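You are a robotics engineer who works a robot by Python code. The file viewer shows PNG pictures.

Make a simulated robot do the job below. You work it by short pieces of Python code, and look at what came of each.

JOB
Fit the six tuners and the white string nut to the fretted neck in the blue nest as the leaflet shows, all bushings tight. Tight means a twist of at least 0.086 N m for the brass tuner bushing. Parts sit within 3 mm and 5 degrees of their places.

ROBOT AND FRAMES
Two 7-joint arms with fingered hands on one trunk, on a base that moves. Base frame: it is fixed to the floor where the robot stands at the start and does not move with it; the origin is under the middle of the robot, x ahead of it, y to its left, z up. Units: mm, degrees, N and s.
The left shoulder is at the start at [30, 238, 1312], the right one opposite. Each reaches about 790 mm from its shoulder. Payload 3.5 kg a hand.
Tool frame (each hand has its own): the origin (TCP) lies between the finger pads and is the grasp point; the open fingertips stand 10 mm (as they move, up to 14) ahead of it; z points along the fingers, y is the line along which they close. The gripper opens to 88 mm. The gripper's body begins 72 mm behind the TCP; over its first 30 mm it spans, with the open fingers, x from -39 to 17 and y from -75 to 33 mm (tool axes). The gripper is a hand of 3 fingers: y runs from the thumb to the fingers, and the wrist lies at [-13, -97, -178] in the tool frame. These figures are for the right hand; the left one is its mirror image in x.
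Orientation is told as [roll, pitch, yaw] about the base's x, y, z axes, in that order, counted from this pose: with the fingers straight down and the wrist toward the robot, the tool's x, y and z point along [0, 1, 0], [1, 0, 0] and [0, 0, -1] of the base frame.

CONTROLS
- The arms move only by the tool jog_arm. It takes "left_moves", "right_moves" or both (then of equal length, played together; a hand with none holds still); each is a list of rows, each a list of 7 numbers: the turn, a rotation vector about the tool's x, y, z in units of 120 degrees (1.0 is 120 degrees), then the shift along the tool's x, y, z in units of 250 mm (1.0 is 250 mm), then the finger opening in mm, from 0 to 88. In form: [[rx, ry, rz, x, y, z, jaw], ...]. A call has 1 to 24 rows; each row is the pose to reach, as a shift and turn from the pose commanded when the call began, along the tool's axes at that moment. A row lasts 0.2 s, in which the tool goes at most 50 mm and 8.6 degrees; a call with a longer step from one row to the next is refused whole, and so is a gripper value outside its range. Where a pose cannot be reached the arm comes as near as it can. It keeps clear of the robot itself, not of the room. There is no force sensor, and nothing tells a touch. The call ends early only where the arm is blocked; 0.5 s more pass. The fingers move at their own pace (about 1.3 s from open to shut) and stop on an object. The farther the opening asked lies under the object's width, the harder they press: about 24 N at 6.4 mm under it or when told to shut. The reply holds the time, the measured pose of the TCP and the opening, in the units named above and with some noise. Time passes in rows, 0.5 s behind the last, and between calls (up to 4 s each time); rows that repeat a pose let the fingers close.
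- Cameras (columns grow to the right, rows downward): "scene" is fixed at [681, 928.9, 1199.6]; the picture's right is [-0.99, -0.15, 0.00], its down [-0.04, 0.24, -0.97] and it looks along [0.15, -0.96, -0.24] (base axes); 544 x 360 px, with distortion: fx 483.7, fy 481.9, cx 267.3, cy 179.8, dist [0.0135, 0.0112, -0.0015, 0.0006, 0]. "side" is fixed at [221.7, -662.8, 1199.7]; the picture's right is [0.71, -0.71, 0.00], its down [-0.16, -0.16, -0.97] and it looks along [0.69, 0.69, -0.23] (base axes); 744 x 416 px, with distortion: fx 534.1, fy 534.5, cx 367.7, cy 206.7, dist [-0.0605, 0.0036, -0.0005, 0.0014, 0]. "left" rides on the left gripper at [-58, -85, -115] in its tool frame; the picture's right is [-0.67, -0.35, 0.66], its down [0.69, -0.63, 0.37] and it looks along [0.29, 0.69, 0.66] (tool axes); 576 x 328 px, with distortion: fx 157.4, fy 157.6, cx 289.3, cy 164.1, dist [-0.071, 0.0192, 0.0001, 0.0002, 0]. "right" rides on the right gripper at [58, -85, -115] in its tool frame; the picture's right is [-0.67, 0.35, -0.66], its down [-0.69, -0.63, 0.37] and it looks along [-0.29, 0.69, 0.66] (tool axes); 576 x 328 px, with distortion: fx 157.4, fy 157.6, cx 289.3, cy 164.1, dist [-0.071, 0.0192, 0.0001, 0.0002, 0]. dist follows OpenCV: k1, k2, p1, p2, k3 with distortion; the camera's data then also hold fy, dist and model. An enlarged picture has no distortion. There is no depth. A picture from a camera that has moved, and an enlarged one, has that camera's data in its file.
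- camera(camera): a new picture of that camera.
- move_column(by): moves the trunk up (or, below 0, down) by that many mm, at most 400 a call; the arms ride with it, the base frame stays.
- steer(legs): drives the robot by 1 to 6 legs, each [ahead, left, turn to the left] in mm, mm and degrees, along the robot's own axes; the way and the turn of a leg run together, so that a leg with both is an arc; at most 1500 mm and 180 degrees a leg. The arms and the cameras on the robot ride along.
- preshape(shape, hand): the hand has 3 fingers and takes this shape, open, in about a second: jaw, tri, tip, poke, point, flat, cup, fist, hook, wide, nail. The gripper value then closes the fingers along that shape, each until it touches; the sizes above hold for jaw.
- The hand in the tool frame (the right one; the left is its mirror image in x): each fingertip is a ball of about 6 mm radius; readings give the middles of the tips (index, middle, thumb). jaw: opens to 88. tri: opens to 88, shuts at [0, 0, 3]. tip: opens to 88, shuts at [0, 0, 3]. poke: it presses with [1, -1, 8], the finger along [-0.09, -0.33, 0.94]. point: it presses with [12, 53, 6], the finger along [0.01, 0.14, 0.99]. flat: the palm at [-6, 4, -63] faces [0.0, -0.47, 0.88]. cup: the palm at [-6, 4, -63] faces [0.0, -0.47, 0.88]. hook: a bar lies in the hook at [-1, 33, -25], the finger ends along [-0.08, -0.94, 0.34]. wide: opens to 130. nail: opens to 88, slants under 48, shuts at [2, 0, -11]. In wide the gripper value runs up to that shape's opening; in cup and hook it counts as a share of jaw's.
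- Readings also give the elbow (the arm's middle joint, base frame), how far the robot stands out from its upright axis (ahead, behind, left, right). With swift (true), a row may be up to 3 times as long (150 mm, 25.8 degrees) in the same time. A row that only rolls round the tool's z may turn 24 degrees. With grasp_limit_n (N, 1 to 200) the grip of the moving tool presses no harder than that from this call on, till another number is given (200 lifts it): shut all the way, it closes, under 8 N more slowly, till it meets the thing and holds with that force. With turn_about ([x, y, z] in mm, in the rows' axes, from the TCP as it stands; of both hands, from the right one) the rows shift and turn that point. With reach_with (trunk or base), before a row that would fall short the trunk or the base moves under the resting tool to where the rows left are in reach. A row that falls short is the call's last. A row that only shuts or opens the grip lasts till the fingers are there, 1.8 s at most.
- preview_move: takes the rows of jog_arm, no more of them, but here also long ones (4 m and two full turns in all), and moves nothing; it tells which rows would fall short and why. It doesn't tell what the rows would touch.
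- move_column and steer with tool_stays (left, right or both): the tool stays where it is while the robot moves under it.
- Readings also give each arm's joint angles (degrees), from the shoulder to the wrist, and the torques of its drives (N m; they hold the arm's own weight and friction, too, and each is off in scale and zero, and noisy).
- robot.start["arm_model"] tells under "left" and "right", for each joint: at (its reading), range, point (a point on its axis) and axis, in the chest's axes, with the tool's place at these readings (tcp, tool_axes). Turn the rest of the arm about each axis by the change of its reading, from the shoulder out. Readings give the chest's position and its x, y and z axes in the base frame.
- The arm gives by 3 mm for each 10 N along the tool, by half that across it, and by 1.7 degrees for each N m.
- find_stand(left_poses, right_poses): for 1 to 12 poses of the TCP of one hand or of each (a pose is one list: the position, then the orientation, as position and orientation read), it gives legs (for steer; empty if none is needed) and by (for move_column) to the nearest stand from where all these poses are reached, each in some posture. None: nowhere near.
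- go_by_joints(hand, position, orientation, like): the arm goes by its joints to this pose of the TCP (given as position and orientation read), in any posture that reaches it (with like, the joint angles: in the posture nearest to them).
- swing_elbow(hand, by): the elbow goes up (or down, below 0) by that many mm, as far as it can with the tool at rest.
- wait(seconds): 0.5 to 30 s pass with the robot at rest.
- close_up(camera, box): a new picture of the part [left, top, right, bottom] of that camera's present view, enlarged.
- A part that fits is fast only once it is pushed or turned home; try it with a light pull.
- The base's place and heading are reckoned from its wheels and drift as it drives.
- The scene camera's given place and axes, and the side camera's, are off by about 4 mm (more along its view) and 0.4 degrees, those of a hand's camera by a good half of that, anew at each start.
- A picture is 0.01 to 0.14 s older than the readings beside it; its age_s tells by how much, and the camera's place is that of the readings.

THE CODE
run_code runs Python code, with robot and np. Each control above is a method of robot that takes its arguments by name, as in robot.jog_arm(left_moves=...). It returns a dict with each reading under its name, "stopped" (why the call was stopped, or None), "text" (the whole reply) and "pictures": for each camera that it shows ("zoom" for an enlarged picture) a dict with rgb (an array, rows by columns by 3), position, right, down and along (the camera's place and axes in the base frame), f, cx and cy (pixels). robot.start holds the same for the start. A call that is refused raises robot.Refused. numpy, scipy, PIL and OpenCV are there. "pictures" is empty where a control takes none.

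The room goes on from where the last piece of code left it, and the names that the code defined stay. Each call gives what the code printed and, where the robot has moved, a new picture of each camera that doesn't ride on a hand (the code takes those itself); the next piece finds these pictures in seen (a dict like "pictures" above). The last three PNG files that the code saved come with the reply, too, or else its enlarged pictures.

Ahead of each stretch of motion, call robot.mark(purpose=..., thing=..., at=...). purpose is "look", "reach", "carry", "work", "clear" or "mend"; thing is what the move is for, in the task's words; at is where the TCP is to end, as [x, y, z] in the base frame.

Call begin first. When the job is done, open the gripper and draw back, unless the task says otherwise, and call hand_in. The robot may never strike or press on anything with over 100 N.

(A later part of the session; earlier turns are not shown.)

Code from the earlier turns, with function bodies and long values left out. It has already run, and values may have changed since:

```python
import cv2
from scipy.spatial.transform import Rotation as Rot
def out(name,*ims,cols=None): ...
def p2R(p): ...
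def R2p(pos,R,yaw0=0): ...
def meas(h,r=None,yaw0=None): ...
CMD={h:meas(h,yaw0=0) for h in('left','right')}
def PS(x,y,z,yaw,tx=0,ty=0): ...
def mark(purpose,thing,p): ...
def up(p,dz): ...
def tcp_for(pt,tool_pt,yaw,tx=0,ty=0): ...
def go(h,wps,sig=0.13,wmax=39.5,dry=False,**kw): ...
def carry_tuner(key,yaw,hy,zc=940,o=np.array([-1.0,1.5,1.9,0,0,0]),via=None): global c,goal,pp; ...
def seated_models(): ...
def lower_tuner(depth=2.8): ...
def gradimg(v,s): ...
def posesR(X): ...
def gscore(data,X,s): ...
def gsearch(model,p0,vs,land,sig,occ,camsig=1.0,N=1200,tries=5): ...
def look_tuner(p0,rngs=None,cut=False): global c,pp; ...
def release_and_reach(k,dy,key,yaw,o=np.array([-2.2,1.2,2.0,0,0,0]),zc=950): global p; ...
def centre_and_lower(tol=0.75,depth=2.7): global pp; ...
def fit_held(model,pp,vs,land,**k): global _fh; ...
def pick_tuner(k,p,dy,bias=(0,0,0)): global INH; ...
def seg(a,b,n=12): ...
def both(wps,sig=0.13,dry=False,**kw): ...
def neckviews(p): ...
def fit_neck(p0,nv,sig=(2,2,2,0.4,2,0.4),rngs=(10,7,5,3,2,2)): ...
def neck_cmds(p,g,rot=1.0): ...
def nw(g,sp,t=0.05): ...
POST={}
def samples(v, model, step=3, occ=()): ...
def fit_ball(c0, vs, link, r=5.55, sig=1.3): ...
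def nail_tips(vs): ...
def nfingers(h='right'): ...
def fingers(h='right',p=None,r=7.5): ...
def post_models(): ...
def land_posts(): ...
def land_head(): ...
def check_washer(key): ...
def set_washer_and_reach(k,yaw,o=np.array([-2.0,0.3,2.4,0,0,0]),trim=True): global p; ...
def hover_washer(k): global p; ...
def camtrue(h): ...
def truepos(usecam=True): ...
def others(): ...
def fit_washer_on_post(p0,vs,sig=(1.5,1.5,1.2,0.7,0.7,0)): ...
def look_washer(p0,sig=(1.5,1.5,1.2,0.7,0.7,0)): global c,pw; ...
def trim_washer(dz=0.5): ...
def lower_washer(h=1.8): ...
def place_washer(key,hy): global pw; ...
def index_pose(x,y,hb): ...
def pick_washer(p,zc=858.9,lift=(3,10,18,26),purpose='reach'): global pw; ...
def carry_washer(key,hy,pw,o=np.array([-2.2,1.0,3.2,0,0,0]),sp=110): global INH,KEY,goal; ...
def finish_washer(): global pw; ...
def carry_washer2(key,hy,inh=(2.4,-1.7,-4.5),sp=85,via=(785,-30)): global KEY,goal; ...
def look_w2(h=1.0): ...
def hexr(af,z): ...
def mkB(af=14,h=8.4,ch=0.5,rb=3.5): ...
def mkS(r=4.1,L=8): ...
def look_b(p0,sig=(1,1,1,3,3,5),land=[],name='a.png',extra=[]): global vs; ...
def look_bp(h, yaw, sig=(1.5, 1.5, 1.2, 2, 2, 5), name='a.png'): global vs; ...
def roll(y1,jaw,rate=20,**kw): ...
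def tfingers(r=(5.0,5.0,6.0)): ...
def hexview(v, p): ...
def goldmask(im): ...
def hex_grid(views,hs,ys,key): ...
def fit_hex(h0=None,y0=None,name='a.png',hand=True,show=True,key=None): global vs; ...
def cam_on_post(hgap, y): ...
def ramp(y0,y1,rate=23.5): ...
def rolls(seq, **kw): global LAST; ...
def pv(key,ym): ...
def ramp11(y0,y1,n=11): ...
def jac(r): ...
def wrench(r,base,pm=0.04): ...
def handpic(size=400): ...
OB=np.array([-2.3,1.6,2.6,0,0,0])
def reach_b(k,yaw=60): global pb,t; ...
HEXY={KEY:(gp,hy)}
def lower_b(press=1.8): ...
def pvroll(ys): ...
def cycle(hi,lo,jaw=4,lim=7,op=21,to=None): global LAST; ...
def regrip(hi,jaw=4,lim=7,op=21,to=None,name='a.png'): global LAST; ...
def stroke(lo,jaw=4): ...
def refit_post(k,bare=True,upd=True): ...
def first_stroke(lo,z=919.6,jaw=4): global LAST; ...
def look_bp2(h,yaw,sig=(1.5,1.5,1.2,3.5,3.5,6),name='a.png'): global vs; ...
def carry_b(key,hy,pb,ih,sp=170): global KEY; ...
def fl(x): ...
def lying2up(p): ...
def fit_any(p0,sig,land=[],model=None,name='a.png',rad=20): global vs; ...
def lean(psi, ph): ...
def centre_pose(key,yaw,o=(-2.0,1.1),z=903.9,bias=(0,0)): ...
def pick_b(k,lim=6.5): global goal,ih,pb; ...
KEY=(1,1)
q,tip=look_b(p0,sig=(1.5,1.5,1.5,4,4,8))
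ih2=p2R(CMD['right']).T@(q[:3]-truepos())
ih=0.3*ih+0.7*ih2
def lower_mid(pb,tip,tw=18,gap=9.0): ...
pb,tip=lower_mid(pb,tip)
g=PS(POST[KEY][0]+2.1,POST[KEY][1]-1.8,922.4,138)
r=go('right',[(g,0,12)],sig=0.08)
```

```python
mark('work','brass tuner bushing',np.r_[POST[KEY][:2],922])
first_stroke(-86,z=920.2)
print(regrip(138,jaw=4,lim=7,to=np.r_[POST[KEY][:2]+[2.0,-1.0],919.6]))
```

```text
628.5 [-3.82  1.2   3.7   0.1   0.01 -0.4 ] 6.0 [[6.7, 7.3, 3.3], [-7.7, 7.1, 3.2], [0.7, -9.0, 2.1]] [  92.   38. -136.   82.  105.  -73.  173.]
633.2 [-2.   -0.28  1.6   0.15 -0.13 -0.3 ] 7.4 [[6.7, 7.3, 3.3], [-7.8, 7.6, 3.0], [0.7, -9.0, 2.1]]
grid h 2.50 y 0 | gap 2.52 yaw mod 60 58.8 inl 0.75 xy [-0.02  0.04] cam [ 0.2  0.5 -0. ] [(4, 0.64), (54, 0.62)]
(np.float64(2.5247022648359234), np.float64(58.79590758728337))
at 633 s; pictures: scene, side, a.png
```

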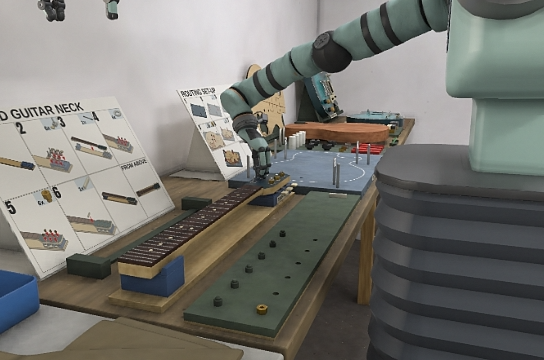

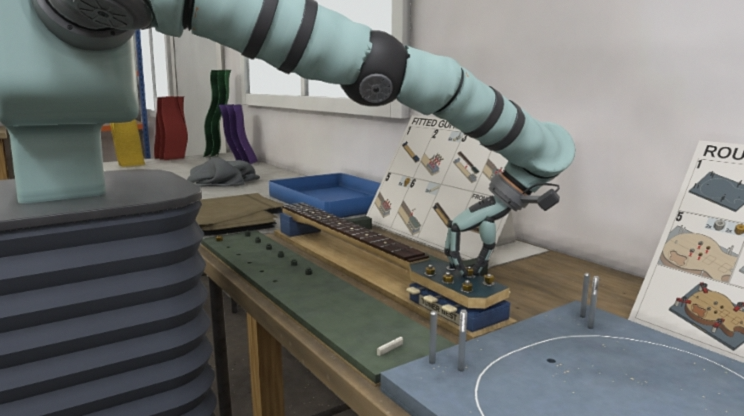

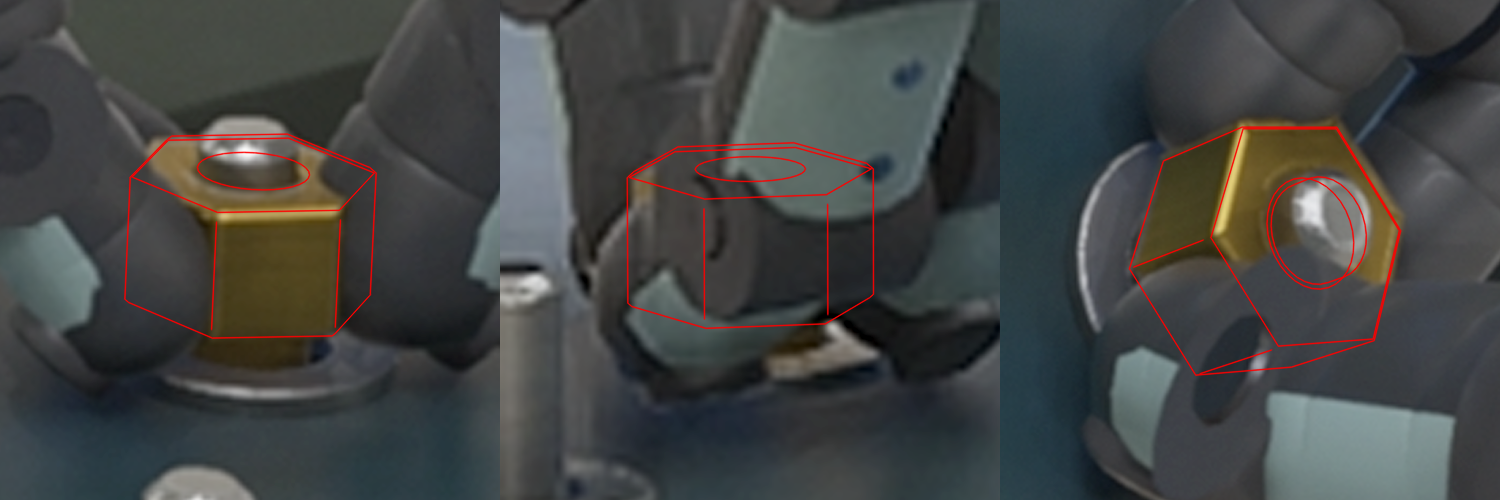

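```python
last=2.52
for i in range(3):
    stroke(-86); g_,y_=regrip(138,lim=7)
    if g_>last-0.2 or g_<0.3: break
    last=g_
```

```text
t 636.5 yaw -86.00000000000003 off [-1.86  0.05  2.5   0.1   0.01 -0.1 ] open 4.4 [[6.9, 6.4, 2.7], [-7.5, 7.1, 3.1], [0.0, -8.3, 2.4]] tq [14.02, 4.82, 3.26, -4.27, -0.51, -0.54, 0.01] q [  91.   39. -133.   82.  105.  -75.  172.]
t 642.0 yaw 138.0 off [-1.09 -0.81  0.9   0.15 -0.13  0.  ] open 8.4 [[6.7, 9.2, 2.2], [-7.9, 6.6, 2.9], [-0.4, -8.7, 2.0]] tq [14.0, 7.84, 1.12, -4.68, -0.21, 0.13, 0.03] q [  70.   32. -124.   18.  -56.  114.   -9.]
grid h 1.00 y 55 | gap 0.99 yaw mod 60 42.8 inl 0.61 xy [-0.01  0.02] cam [-0.59  0.04 -0.23] [(27, 0.42), (48, 0.4)]
t 644.9 yaw -86.00000000000003 off [-5.51  0.97  3.    0.22 -0.29 -0.5 ] open 3.7 [[7.4, 7.7, 3.1], [-7.1, 4.1, 2.0], [-1.6, -5.5, 0.3]] tq [15.31, 5.14, 3.86, -4.11, -0.76, -0.64, 0.04] q [  91.   40. -133.   83.  104.  -75.  174.]
t 649.6 yaw 138.0 off [-2.32 -0.24  1.4   0.28  0.01 -0.1 ] open 6.4 [[7.4, 7.7, 3.1], [-6.3, 8.2, 3.3], [-0.3, -10.6, 1.5]] tq [14.31, 7.23, 1.43, -5.0, -0.07, 0.04, -0.06] q [  70.   32. -126.   17.  -54.  114.  -10.]
grid h 0.75 y 0 | gap 0.67 yaw mod 60 10.2 inl 0.68 xy [-0.04  0.03] cam [-0.    0.29  0.09] [(7, 0.66), (58, 0.51)]
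t 652.3 yaw -86.00000000000003 off [-3.35  0.37  2.7   0.11 -0.09 -0.1 ] open 3.3 [[7.2, 8.5, 3.1], [-8.1, 4.7, 2.1], [-0.1, -7.2, 2.0]] tq [15.68, 4.71, 3.45, -4.41, -0.73, -0.36, 0.06] q [  91.   39. -133.   82.  104.  -74.  173.]
t 657.3 yaw 138.0 off [-1.85 -1.07  2.1   0.21  0.08 -0.1 ] open 8.6 [[7.5, 8.6, 3.4], [-7.6, 7.4, 2.5], [-0.5, -11.9, 2.9]] tq [14.71, 7.69, 1.38, -5.17, -0.06, -0.01, -0.06] q [  70.   31. -122.   15.  -58.  116.  -11.]
grid h 0.50 y 25 | gap 0.30 yaw mod 60 12.0 inl 0.68 xy [ 0.01 -0.04] cam [0.02 0.28 0.36] [(17, 0.62), (20, 0.49)]
at 657 s; pictures: scene, side, a.png
```

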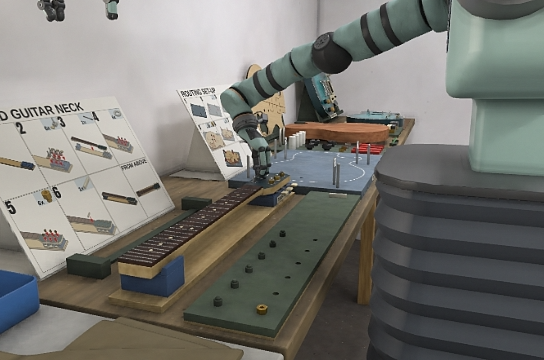

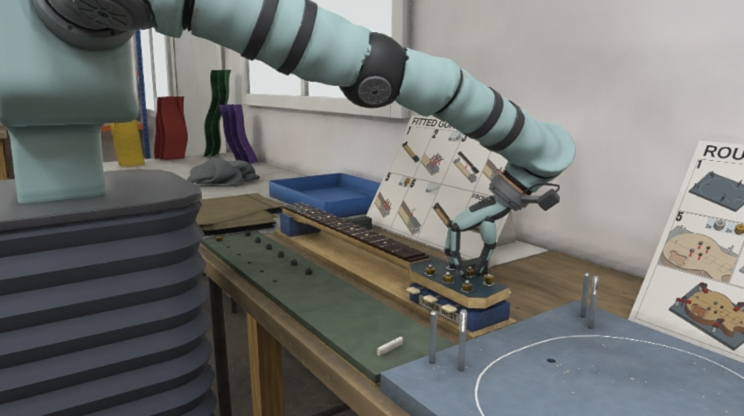

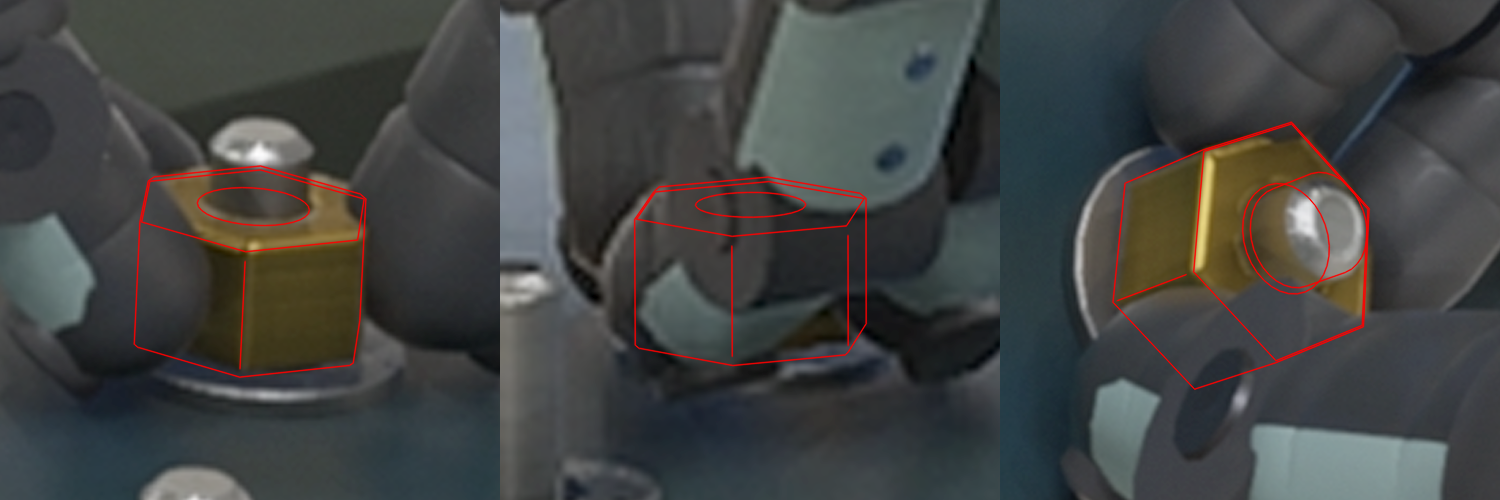

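```python
r=stroke(-86)
h1=handpic()
r=rolls([(-86,21)])
print(fit_hex()); out('b.png',h1,*fit_hex.raw[2:])
```

```text
t 660.2 yaw -86.00000000000003 off [-2.73 -0.22  4.    0.21 -0.19  0.1 ] open 2.6 [[7.4, 4.8, 2.4], [-8.1, 4.9, 4.3], [0.0, -10.3, 1.9]] tq [13.36, 4.38, 2.86, -2.65, 0.19, -0.62, -0.13] q [  91.   39. -134.   82.  104.  -74.  173.]
t 662.5 yaw -86.0 off [-1.67 -0.42  2.6   0.11 -0.19  0.1 ] open 21.7 [[7.1, 16.6, 4.4], [-6.6, 16.1, 3.4], [0.6, -16.5, 2.1]] tq [13.5, 4.69, 2.98, -2.96, -0.31, -0.48, -0.03] q [  91.   39. -134.   82.  104.  -74.  172.]
grid h 0.00 y 50 | gap 0.20 yaw mod 60 56.3 inl 0.48 xy [-0.12  0.13] cam [-0.18  0.22  0.48] [(48, 0.45), (33, 0.42)]
(np.float64(0.20188934159818928), np.float64(56.30700285918209))
at 662 s; pictures: scene, side, a.png, b.png
```

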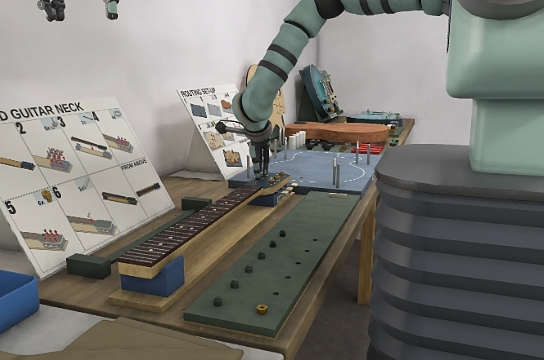

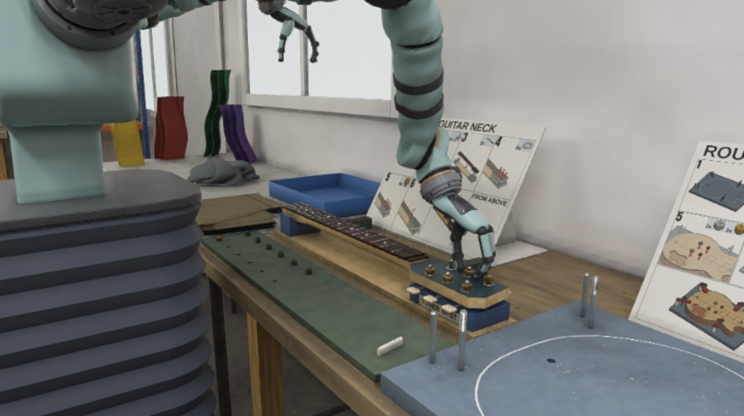

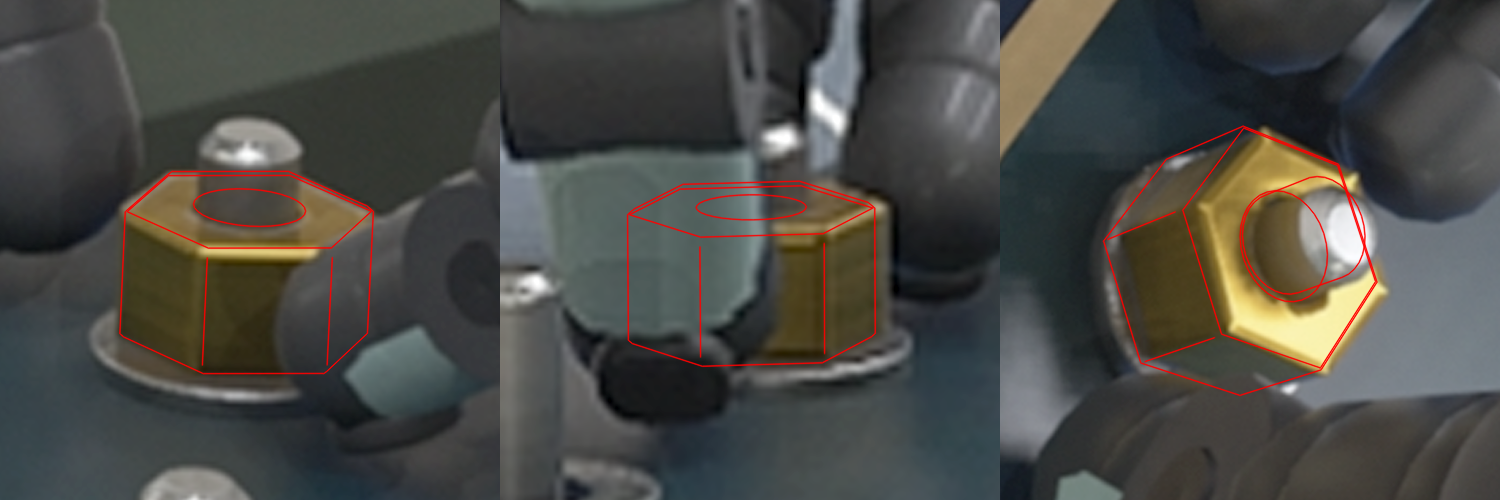

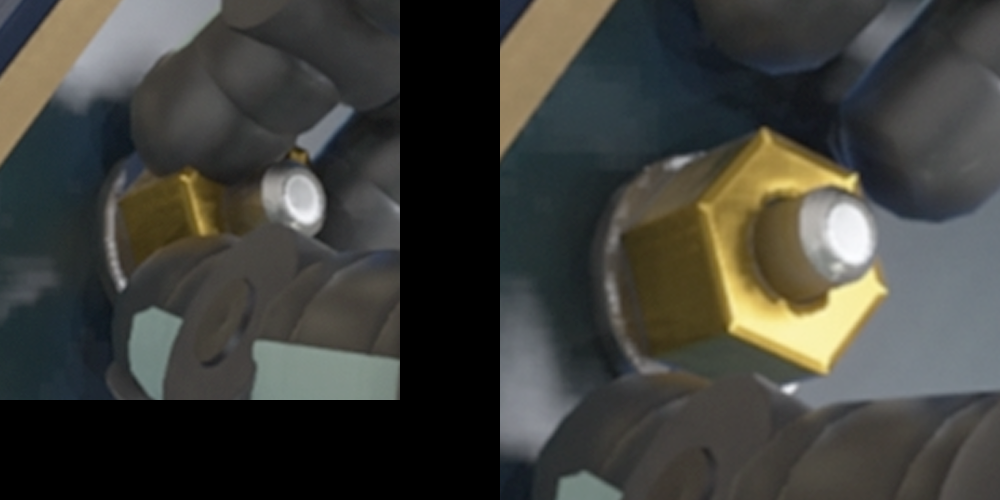

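```python
print(regrip(126,jaw=4,lim=10))
```

```text
t 667.1 yaw 126.0 off [-1.41 -0.17  2.3   0.2  -0.1  -0.2 ] open 5.0 [[6.7, 7.1, 3.0], [-8.0, 6.8, 2.8], [-0.5, -11.5, 2.7]] tq [14.19, 7.01, 2.25, -4.1, 0.05, 0.19, -0.04] q [  73.   40. -120.   32.  -48.  100.    9.]
grid h -0.50 y 30 | gap -0.39 yaw mod 60 54.5 inl 0.45 xy [-0.05  0.09] cam [0.35 0.3  0.18] [(51, 0.41), (12, 0.36)]
(np.float64(-0.3937739982414996), np.float64(54.53132377074414))
at 667 s; pictures: scene, side, a.png
```

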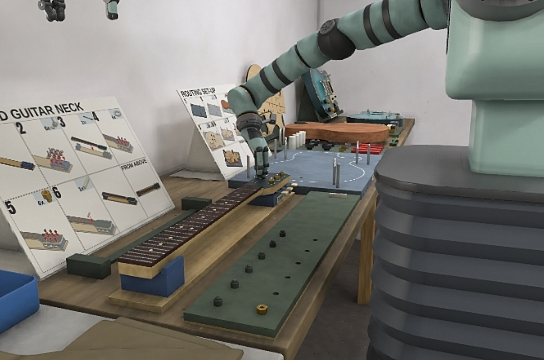

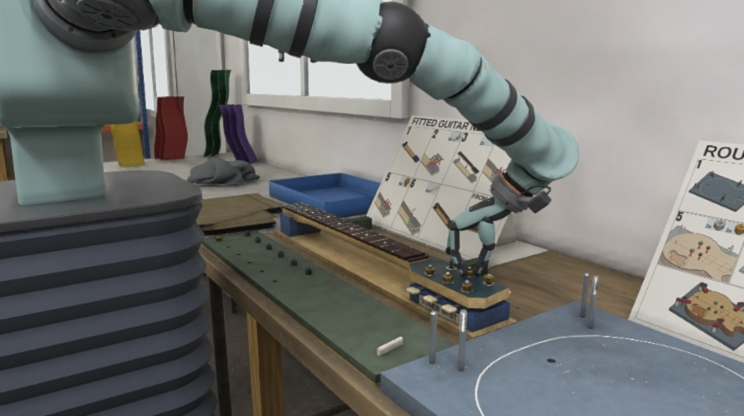

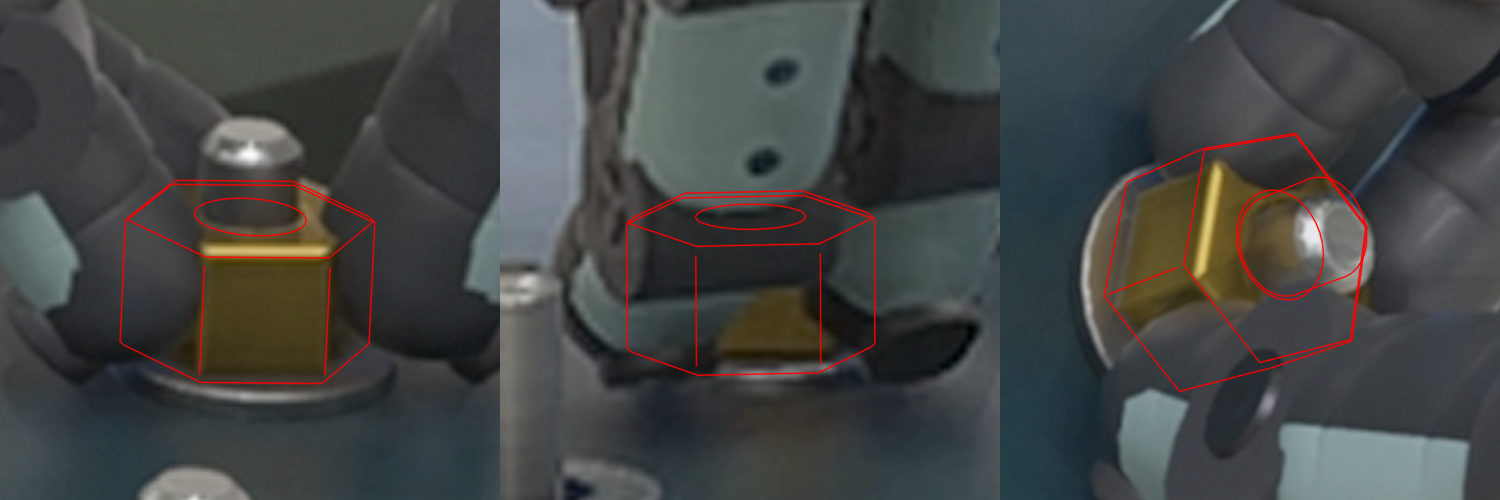

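```python
h0=handpic(500); r=stroke(6); h1=handpic(500)
print(fit_hex()); out('b.png',h0,h1,fit_hex.raw[0])
```

```text
t 669.2 yaw 6.0 off [-2.02 -0.18  2.5  -0.11  0.09 -0.2 ] open 4.7 [[6.4, 5.5, 3.3], [-7.4, 8.2, 3.5], [1.0, -9.0, 3.1]] tq [10.57, 4.47, 3.11, -1.81, -0.07, 0.0, -0.07] q [  84.   64. -128.   98.   19.  -27.  120.]
grid h -0.50 y 40 | gap -0.46 yaw mod 60 33.0 inl 0.32 xy [-0.05  0.03] cam [0.21 0.31 0.04] [(26, 0.28), (41, 0.27)]
(np.float64(-0.46192455791594966), np.float64(33.01922680785176))
at 669 s; pictures: scene, side, a.png, b.png
```

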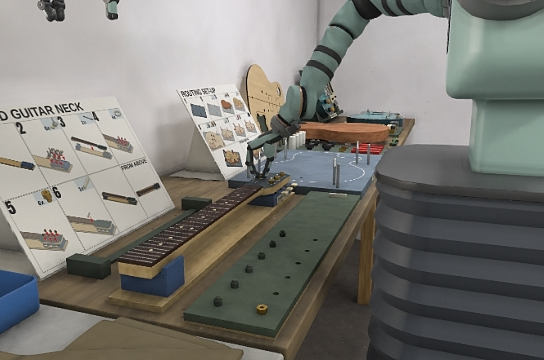

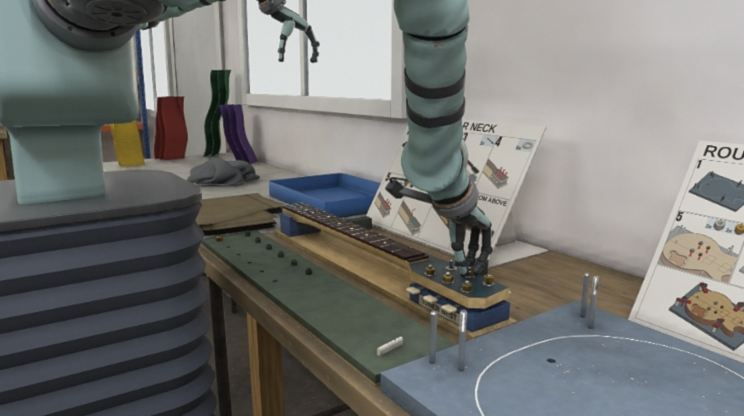

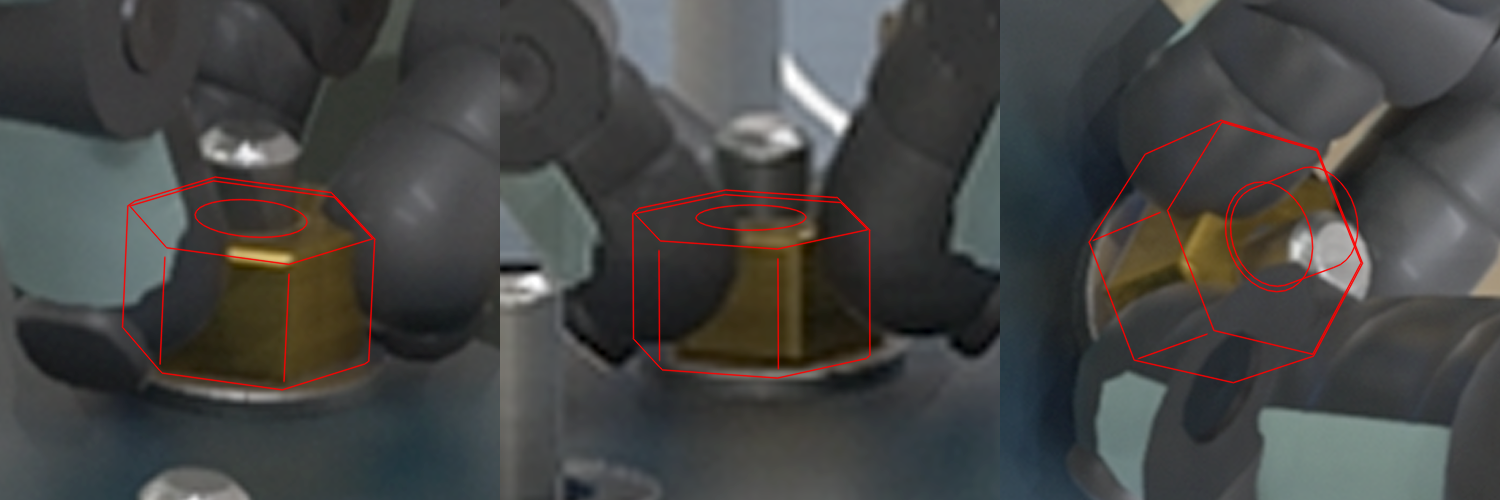

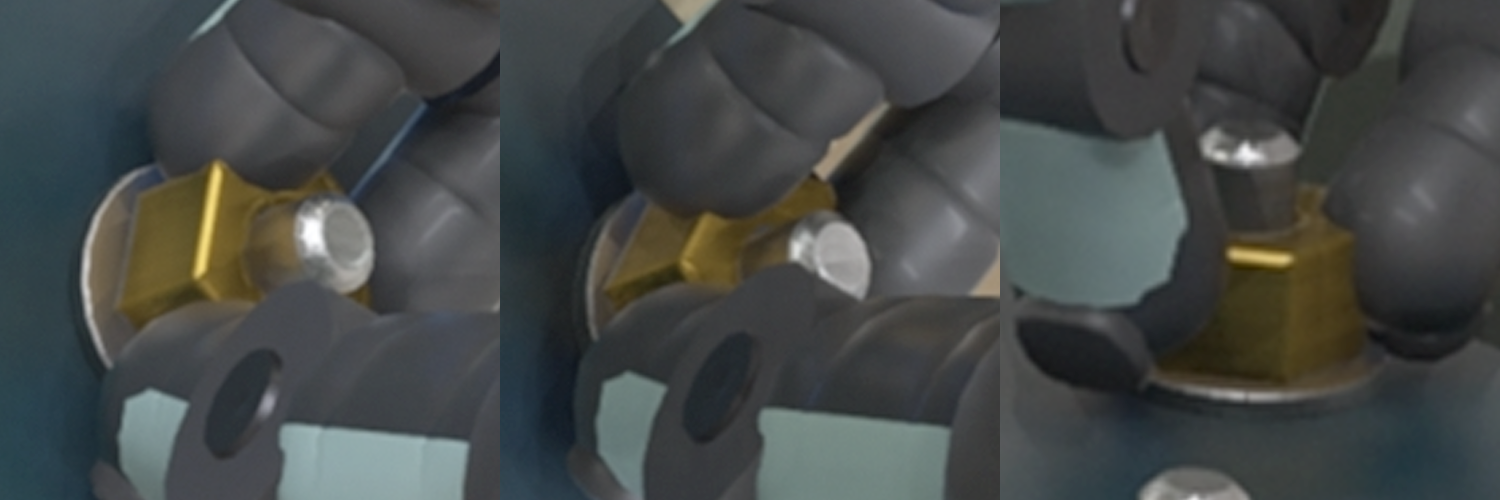

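```python
mark('clear','brass tuner bushing',up(meas('right'),24))
ims=reach_b('B1',60)
ims+=[cv2.resize(i,(380,380)) for i in check_washer((1,0))]
out('a.png',*ims,cols=5)
HEXY[(1,1)]=fit_hex(hand=False,key=(1,1),name='b.png'); _=refit_post((1,0))
```

```text
t 671.1 yaw 6.0 off [-2.04  0.94  2.   -0.02  0.2  -0.1 ] open 21.3 [[7.2, 16.5, 2.9], [-7.0, 17.5, 3.6], [1.5, -16.6, 2.2]] tq [11.7, 4.82, 3.99, -2.23, -0.16, -0.29, -0.06] q [  84.   64. -128.   98.   20.  -27.  119.]
t 676.5 right cmd [696.37 484.98 884.1    0.     0.    60.  ] meas-cmd [ 1.19  1.06  3.2  -0.01 -0.22 -0.4 ] open 23.0 elbow [ 707.  156. 1214.] q [  79.   -7. -107.   79.   46.  -49.   90.]
fit [694.43 487.14 866.67  -0.     0.    -0.51] sd [0.1  0.13 0.05 0.   0.   0.99] cam [ 1.12 -1.5  -0.16] inl 0.81 [195.4 195.2 195.2 195.2 193.5]
true-cmd by reading [-0.45  1.8   1.95] by camera [-1.78  3.06  2.48]
moved [-0.12  0.14] true-cmd [-1.52  2.42  2.57] [[7.2, 16.5, 2.9], [-7.1, 17.4, 4.8], [-0.1, -18.0, 2.2]]
washer on (1, 0) [ 0.01 -0.51  0.01] inl 0.99
grid h -0.25 y 45 | gap 0.03 yaw mod 60 36.1 inl 0.73 xy [-0.16  0.11] cam [0. 0. 0.] [(34, 0.7), (43, 0.67)]
post (1, 0) [-0.03  0.4   0.1 ] sd [0.14 0.18] inl 0.83
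at 677 s; pictures: scene, side, a.png, b.png
```

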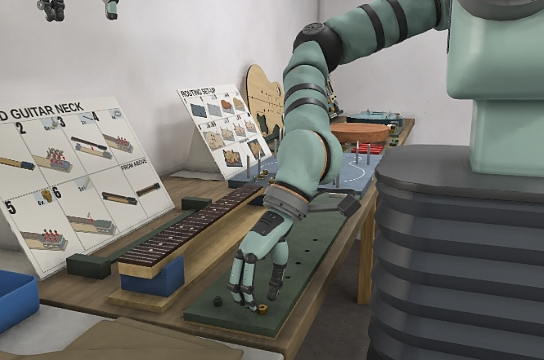

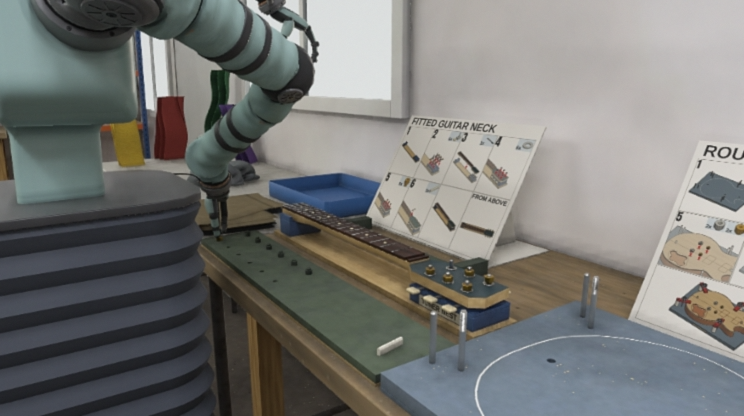

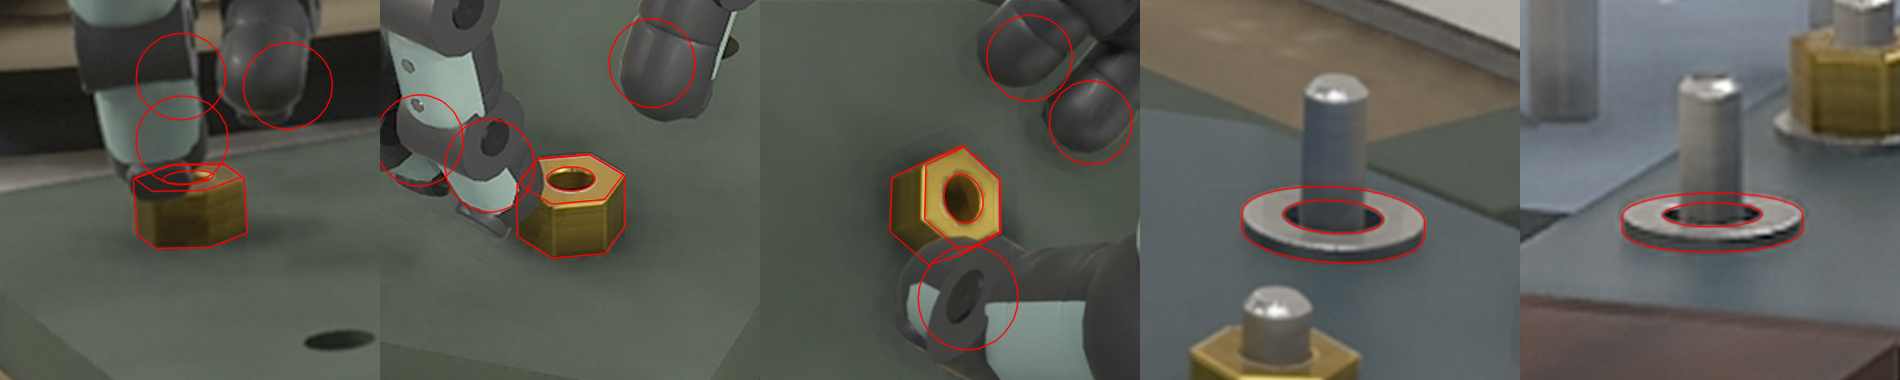

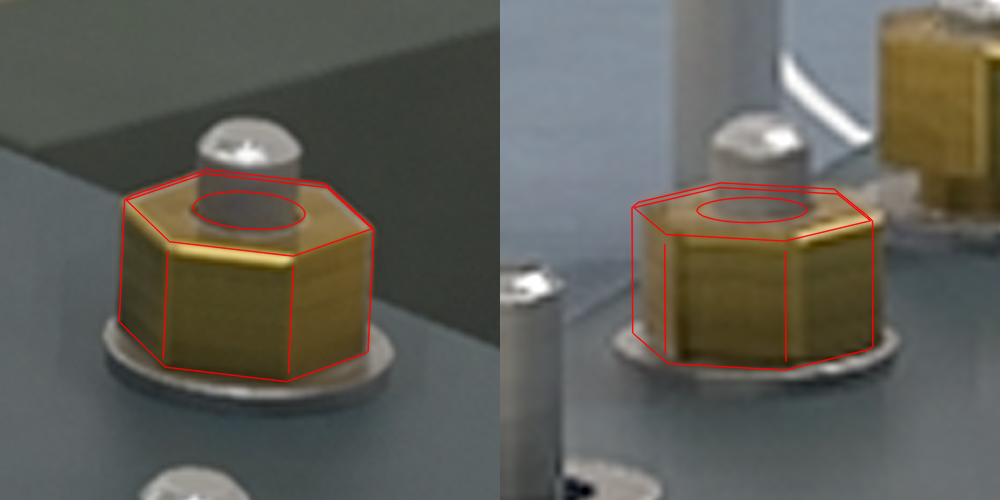

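```python
print(pick_b('B1'))
```

```text
shift [ -0.72  -0.56 -11.69   0.     0.     0.  ]
4.9 [[7.9, 8.3, 4.5], [-6.5, 11.2, 3.4], [-0.2, -10.2, 2.6]] [ 0.02  1.35  3.59 -0.1  -0.17 -0.4 ]
5.4 [[6.7, 8.4, 2.9], [-8.3, 8.5, 4.2], [0.0, -10.3, 2.9]] [ 0.95  0.21  3.19 -0.05 -0.09 -0.5 ]
fit [694.32 487.15 892.8    1.23   2.16  -4.13] sd [0.17 0.36 0.21 1.53 0.72 2.74] cam [ 1.72 -2.4  -0.09] inl 0.97 [39.9 39.8 39.6 39.1 38.5]
tip-goal [-0.49  0.3  19.11] 5.4 [[6.7, 8.4, 2.9], [-8.3, 8.5, 4.2], [0.0, -10.3, 2.9]]
true-cmd by reading [-0.68  0.95  1.94] by camera [-2.1   1.98  3.51]
in hand [0.2  1.19 8.39] tilt [1.23 2.16]
True
at 680 s; pictures: scene, side, a.png
```

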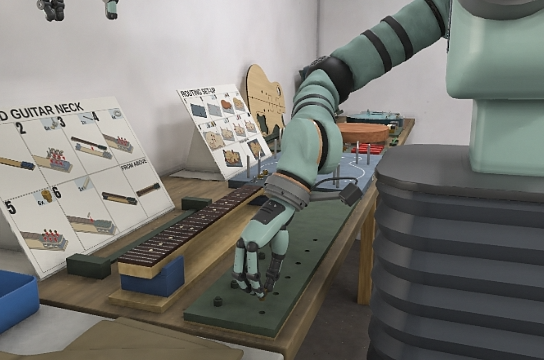

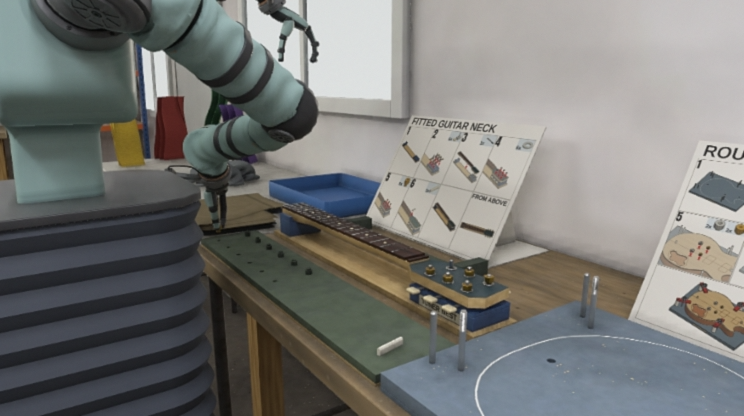

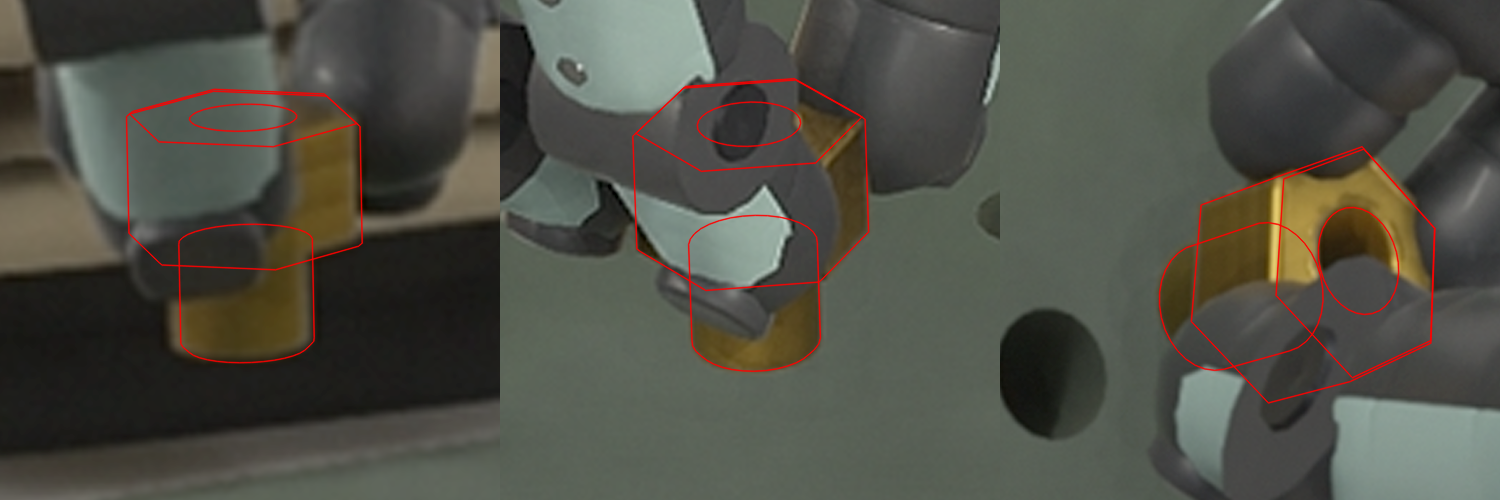

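```python
KEY=(1,0); pb0=pb.copy()
hg=tcp_for([*POST[KEY][:2],937.0],ih,106); mark('carry','brass tuner bushing',up(hg,-20))
m=PS(750,120,938,94); wp=[(PS(710,350,912,72),0,93),(m,0,93)]
tx=go('right',wp+[(up(hg-OB,7),0,80),(up(hg-OB,-22)+[0,0,0,0,0,34],0,40)],sig=0.2,dry=True); print(tx[:100])
if tx.startswith('every'):
    r=go('right',wp,sig=0.22); print(r['right_fingertips'])
    p0=PS(*(truepos(False)+p2R(CMD['right'])@ih),pb0[5]+34); goal=p0
    q,tip=look_b(p0,sig=(1.5,1.5,1.5,4,4,8)); ih2=p2R(CMD['right']).T@(q[:3]-truepos()); print('in hand',ih2,'tilt',q[3:5])
```

```text
every row is in reach
right fingertips at the last pose, as now bent (base frame): [[874.0, -189.0, 
t 685.9 right cmd [750. 120. 938.   0.   0.  94.] meas-cmd [-1.72  0.3   2.7  -0.09 -0.11 -0.2 ] open 4.7 elbow [ 722.  -90. 1380.] q [  99.   47. -142.  112.   45.   14.   17.]
[[6.7, 8.4, 2.9], [-8.3, 8.5, 4.2], [-1.2, -9.5, 2.2]]
fit [748.6  122.67 931.47  -0.35   2.29  32.33] sd [0.2  0.32 0.16 1.95 1.16 4.15] cam [ 1.72 -1.34 -0.51] inl 0.95 [38.4 38.3 38.2 38.1 38. ]
tip-goal [ 0.82  0.15 -8.01] 4.7 [[6.7, 8.4, 2.9], [-8.3, 8.5, 4.2], [-1.2, -9.5, 2.2]]
true-cmd by reading [-2.11  1.21  2.64] by camera [-2.06  1.59  2.63]
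in hand [-0.8   1.17  9.38] tilt [-0.35  2.29]
at 686 s; pictures: scene, side, a.png
```

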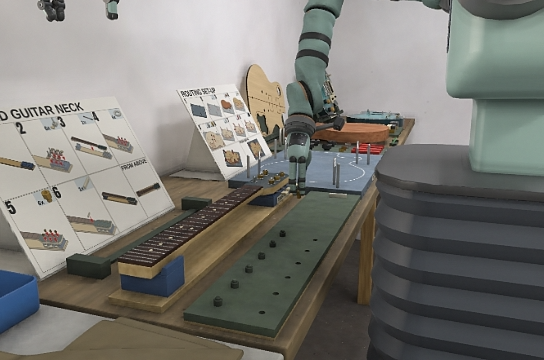

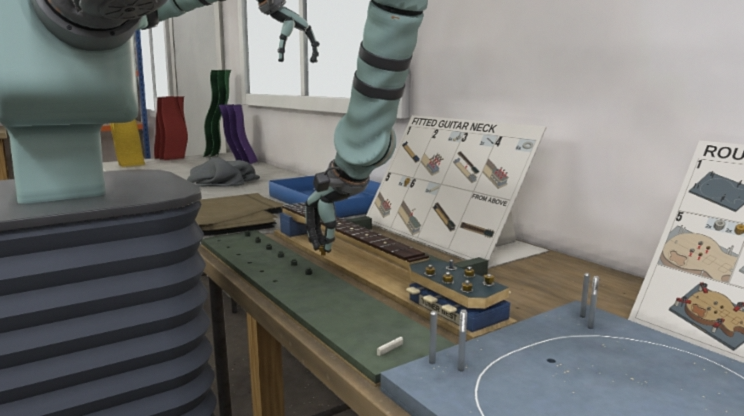

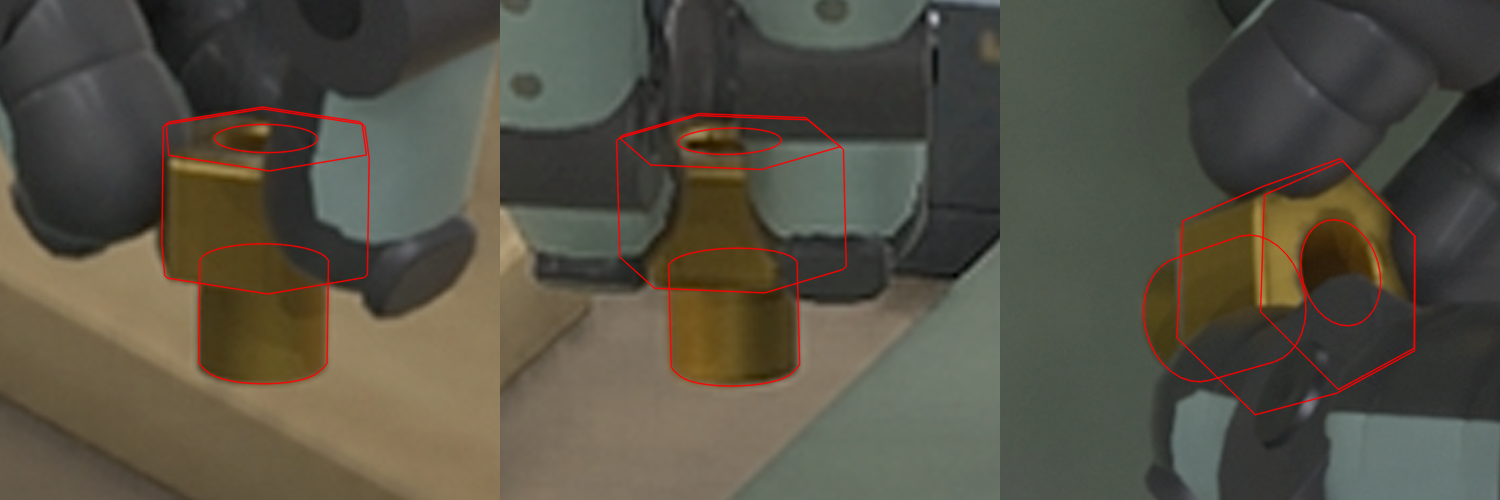

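```python
ih=0.4*ih+0.6*ih2; ih[2]=ih2[2]; ih[1]+=0.5; ih[0]-=0.4
pb,tip=carry_b((1,0),106,q,ih,sp=85)
```

```text
689.9 5.3 [[6.7, 8.4, 2.9], [-8.3, 8.5, 4.2], [-1.5, -8.9, 1.9]] [-2.44 -0.31  1.76 -0.28 -0.01 -0.2 ] [  81.   51. -124.   60.  -28.   69.   36.]
fit [902.   -18.21 936.68  -1.18  -1.09  51.01] inl 0.58 tilts [array([ 0.9,  0.2, 44. ]), array([-1.5,  0.1, 35.7])]
tip-post [ 0.4  -0.09] gap over washer 23.38 5.3 [[6.7, 8.4, 2.9], [-8.3, 8.5, 4.2], [-1.5, -8.9, 1.9]] [-2.44 -0.31  1.76 -0.28 -0.01 -0.2 ]
at 690 s; pictures: scene, side, a.png
```

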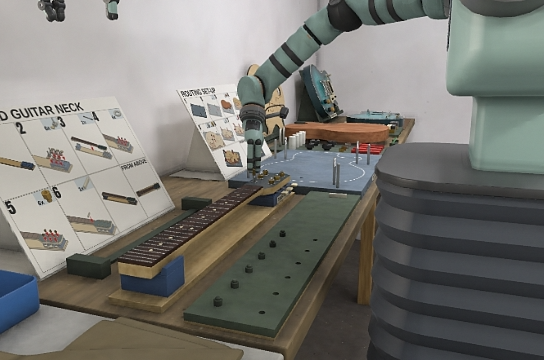

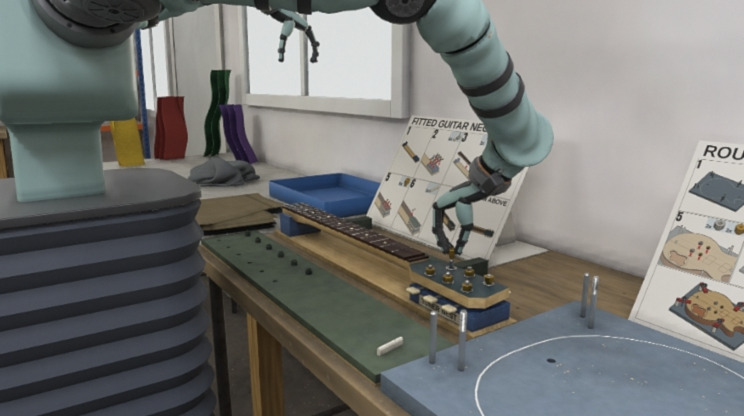

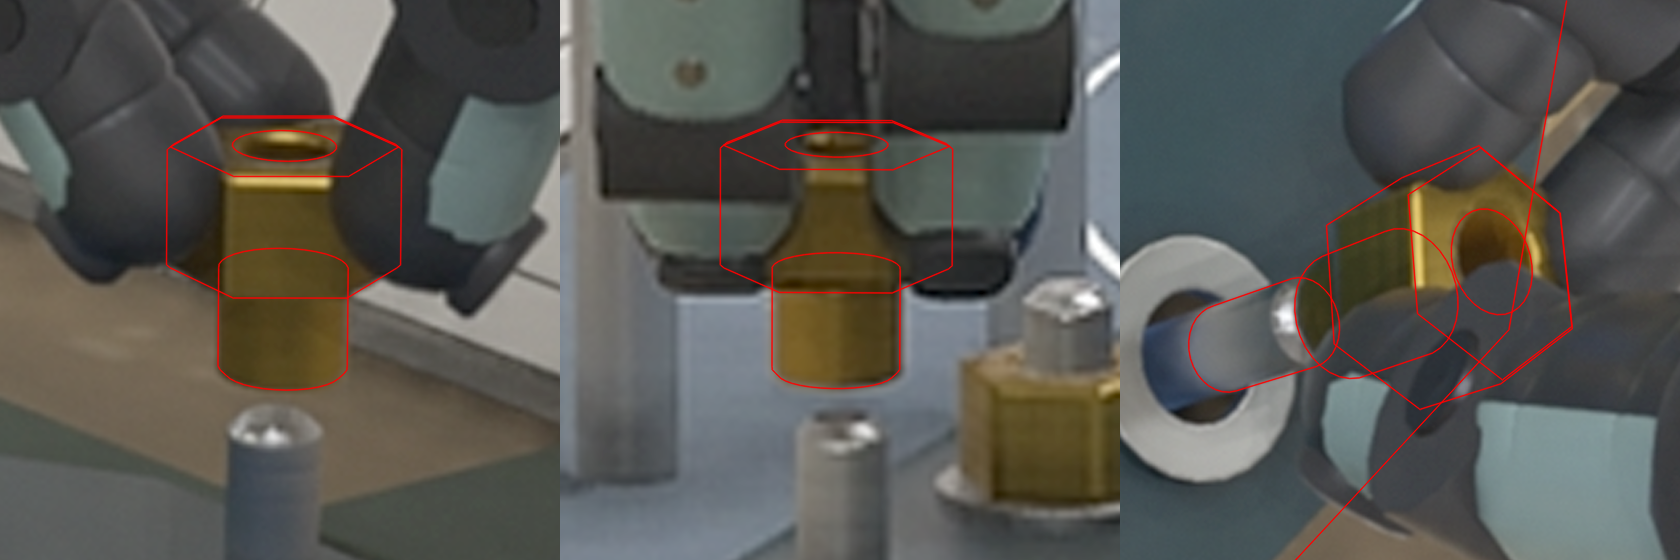

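```python
pb[5]=44
pb,tip=lower_mid(pb,tip,gap=9.5)
```

```text
t 691.5 right cmd [903.45 -20.94 929.76   1.24  -1.54 124.  ] meas-cmd [-1.93 -1.44  1.54 -0.1   0.01 -0.2 ] open 5.4 elbow [ 725.  -91. 1279.] q [  78.   42. -125.   45.  -38.   87.   17.]
[[6.7, 8.4, 2.9], [-8.3, 8.5, 4.2], [-1.5, -8.9, 1.9]]
fit [901.9  -18.04 922.33  -1.53  -0.7   56.99] inl 0.64 tilts [array([-0.8, -1.4, 65.4]), array([-0.4, -1.4, 77.4])]
tip-post [0.25 0.04] gap over washer 9.03 5.4 [[6.7, 8.4, 2.9], [-8.3, 8.5, 4.2], [-1.5, -8.9, 1.9]] [-1.93 -1.44  1.54 -0.1   0.01 -0.2 ]
at 691 s; pictures: scene, side, a.png
```

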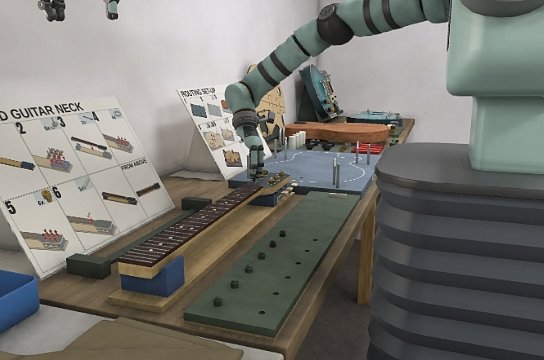

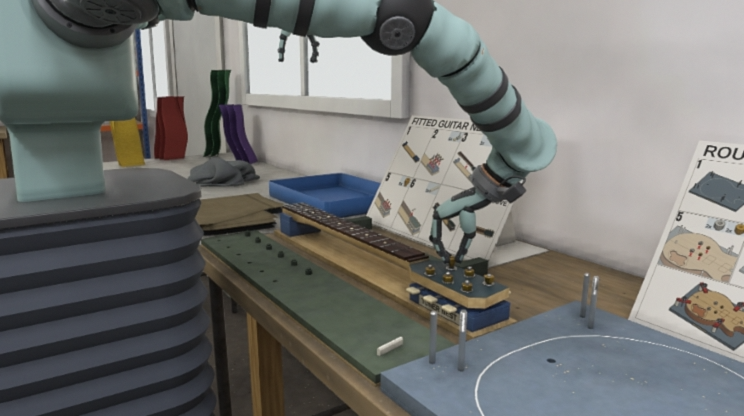

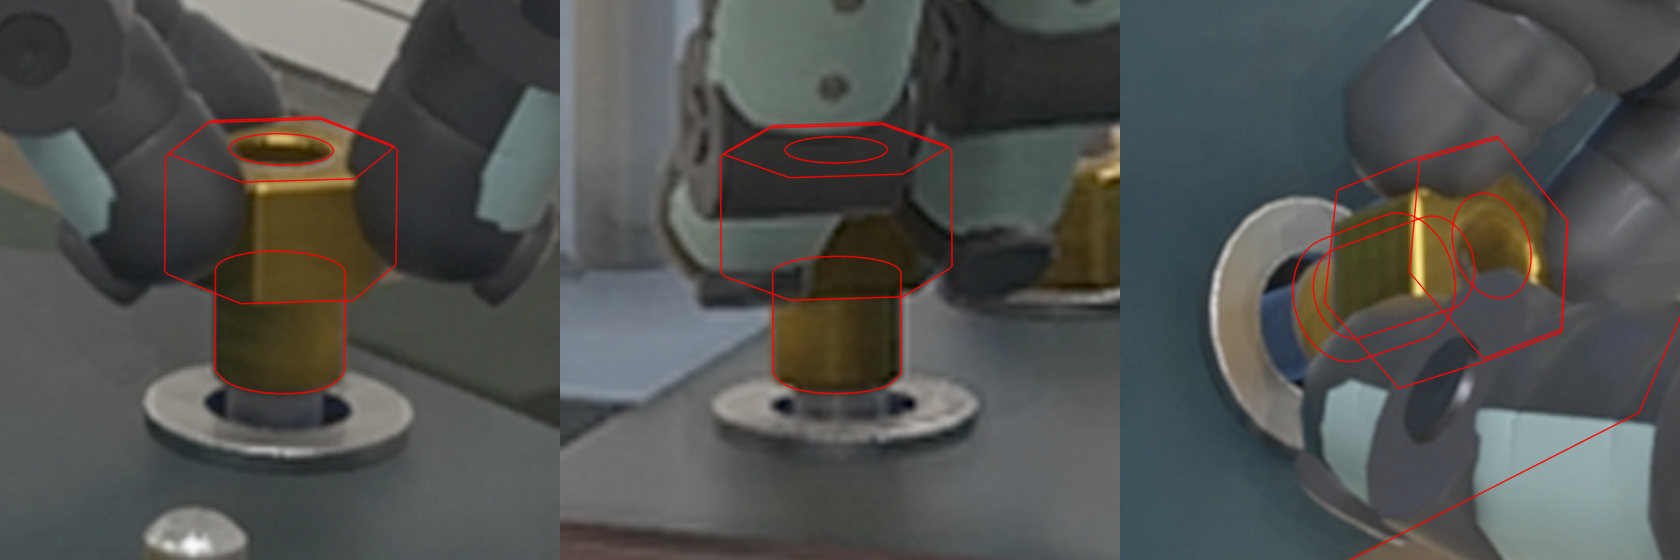

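```python
g=PS(POST[KEY][0]+1.8,POST[KEY][1]-1.8,922.2,141)
tx=go('right',[(g,0,12),(up(g,-2.6),0,12)],sig=0.08,dry=True); print(tx[:100])
r=go('right',[(g,0,12)],sig=0.08); print(r['right_fingertips'])
print(fit_hex()); print(pvroll([-88]))
```

```text
every row is in reach
right fingertips at the last pose, as now bent (base frame): [[873.0, -188.0, 
t 692.8 right cmd [903.53 -20.07 922.2    0.     0.   141.  ] meas-cmd [-0.94  0.03  3.3   0.3  -0.11 -0.2 ] open 5.3 elbow [ 734.  -51. 1245.] q [  75.   33. -125.   29.  -52.  105.   -2.]
[[8.2, 8.5, 3.1], [-6.6, 9.2, 3.0], [0.6, -10.2, 2.6]]
grid h 2.25 y 40 | gap 2.55 yaw mod 60 20.0 inl 0.53 xy [0.01 0.09] cam [ 0.79  0.1  -0.05] [(28, 0.36), (11, 0.35)]
(np.float64(2.550277639328556), np.float64(20.00053410244903))
every row is in reach
at 693 s; pictures: scene, side, a.png
```

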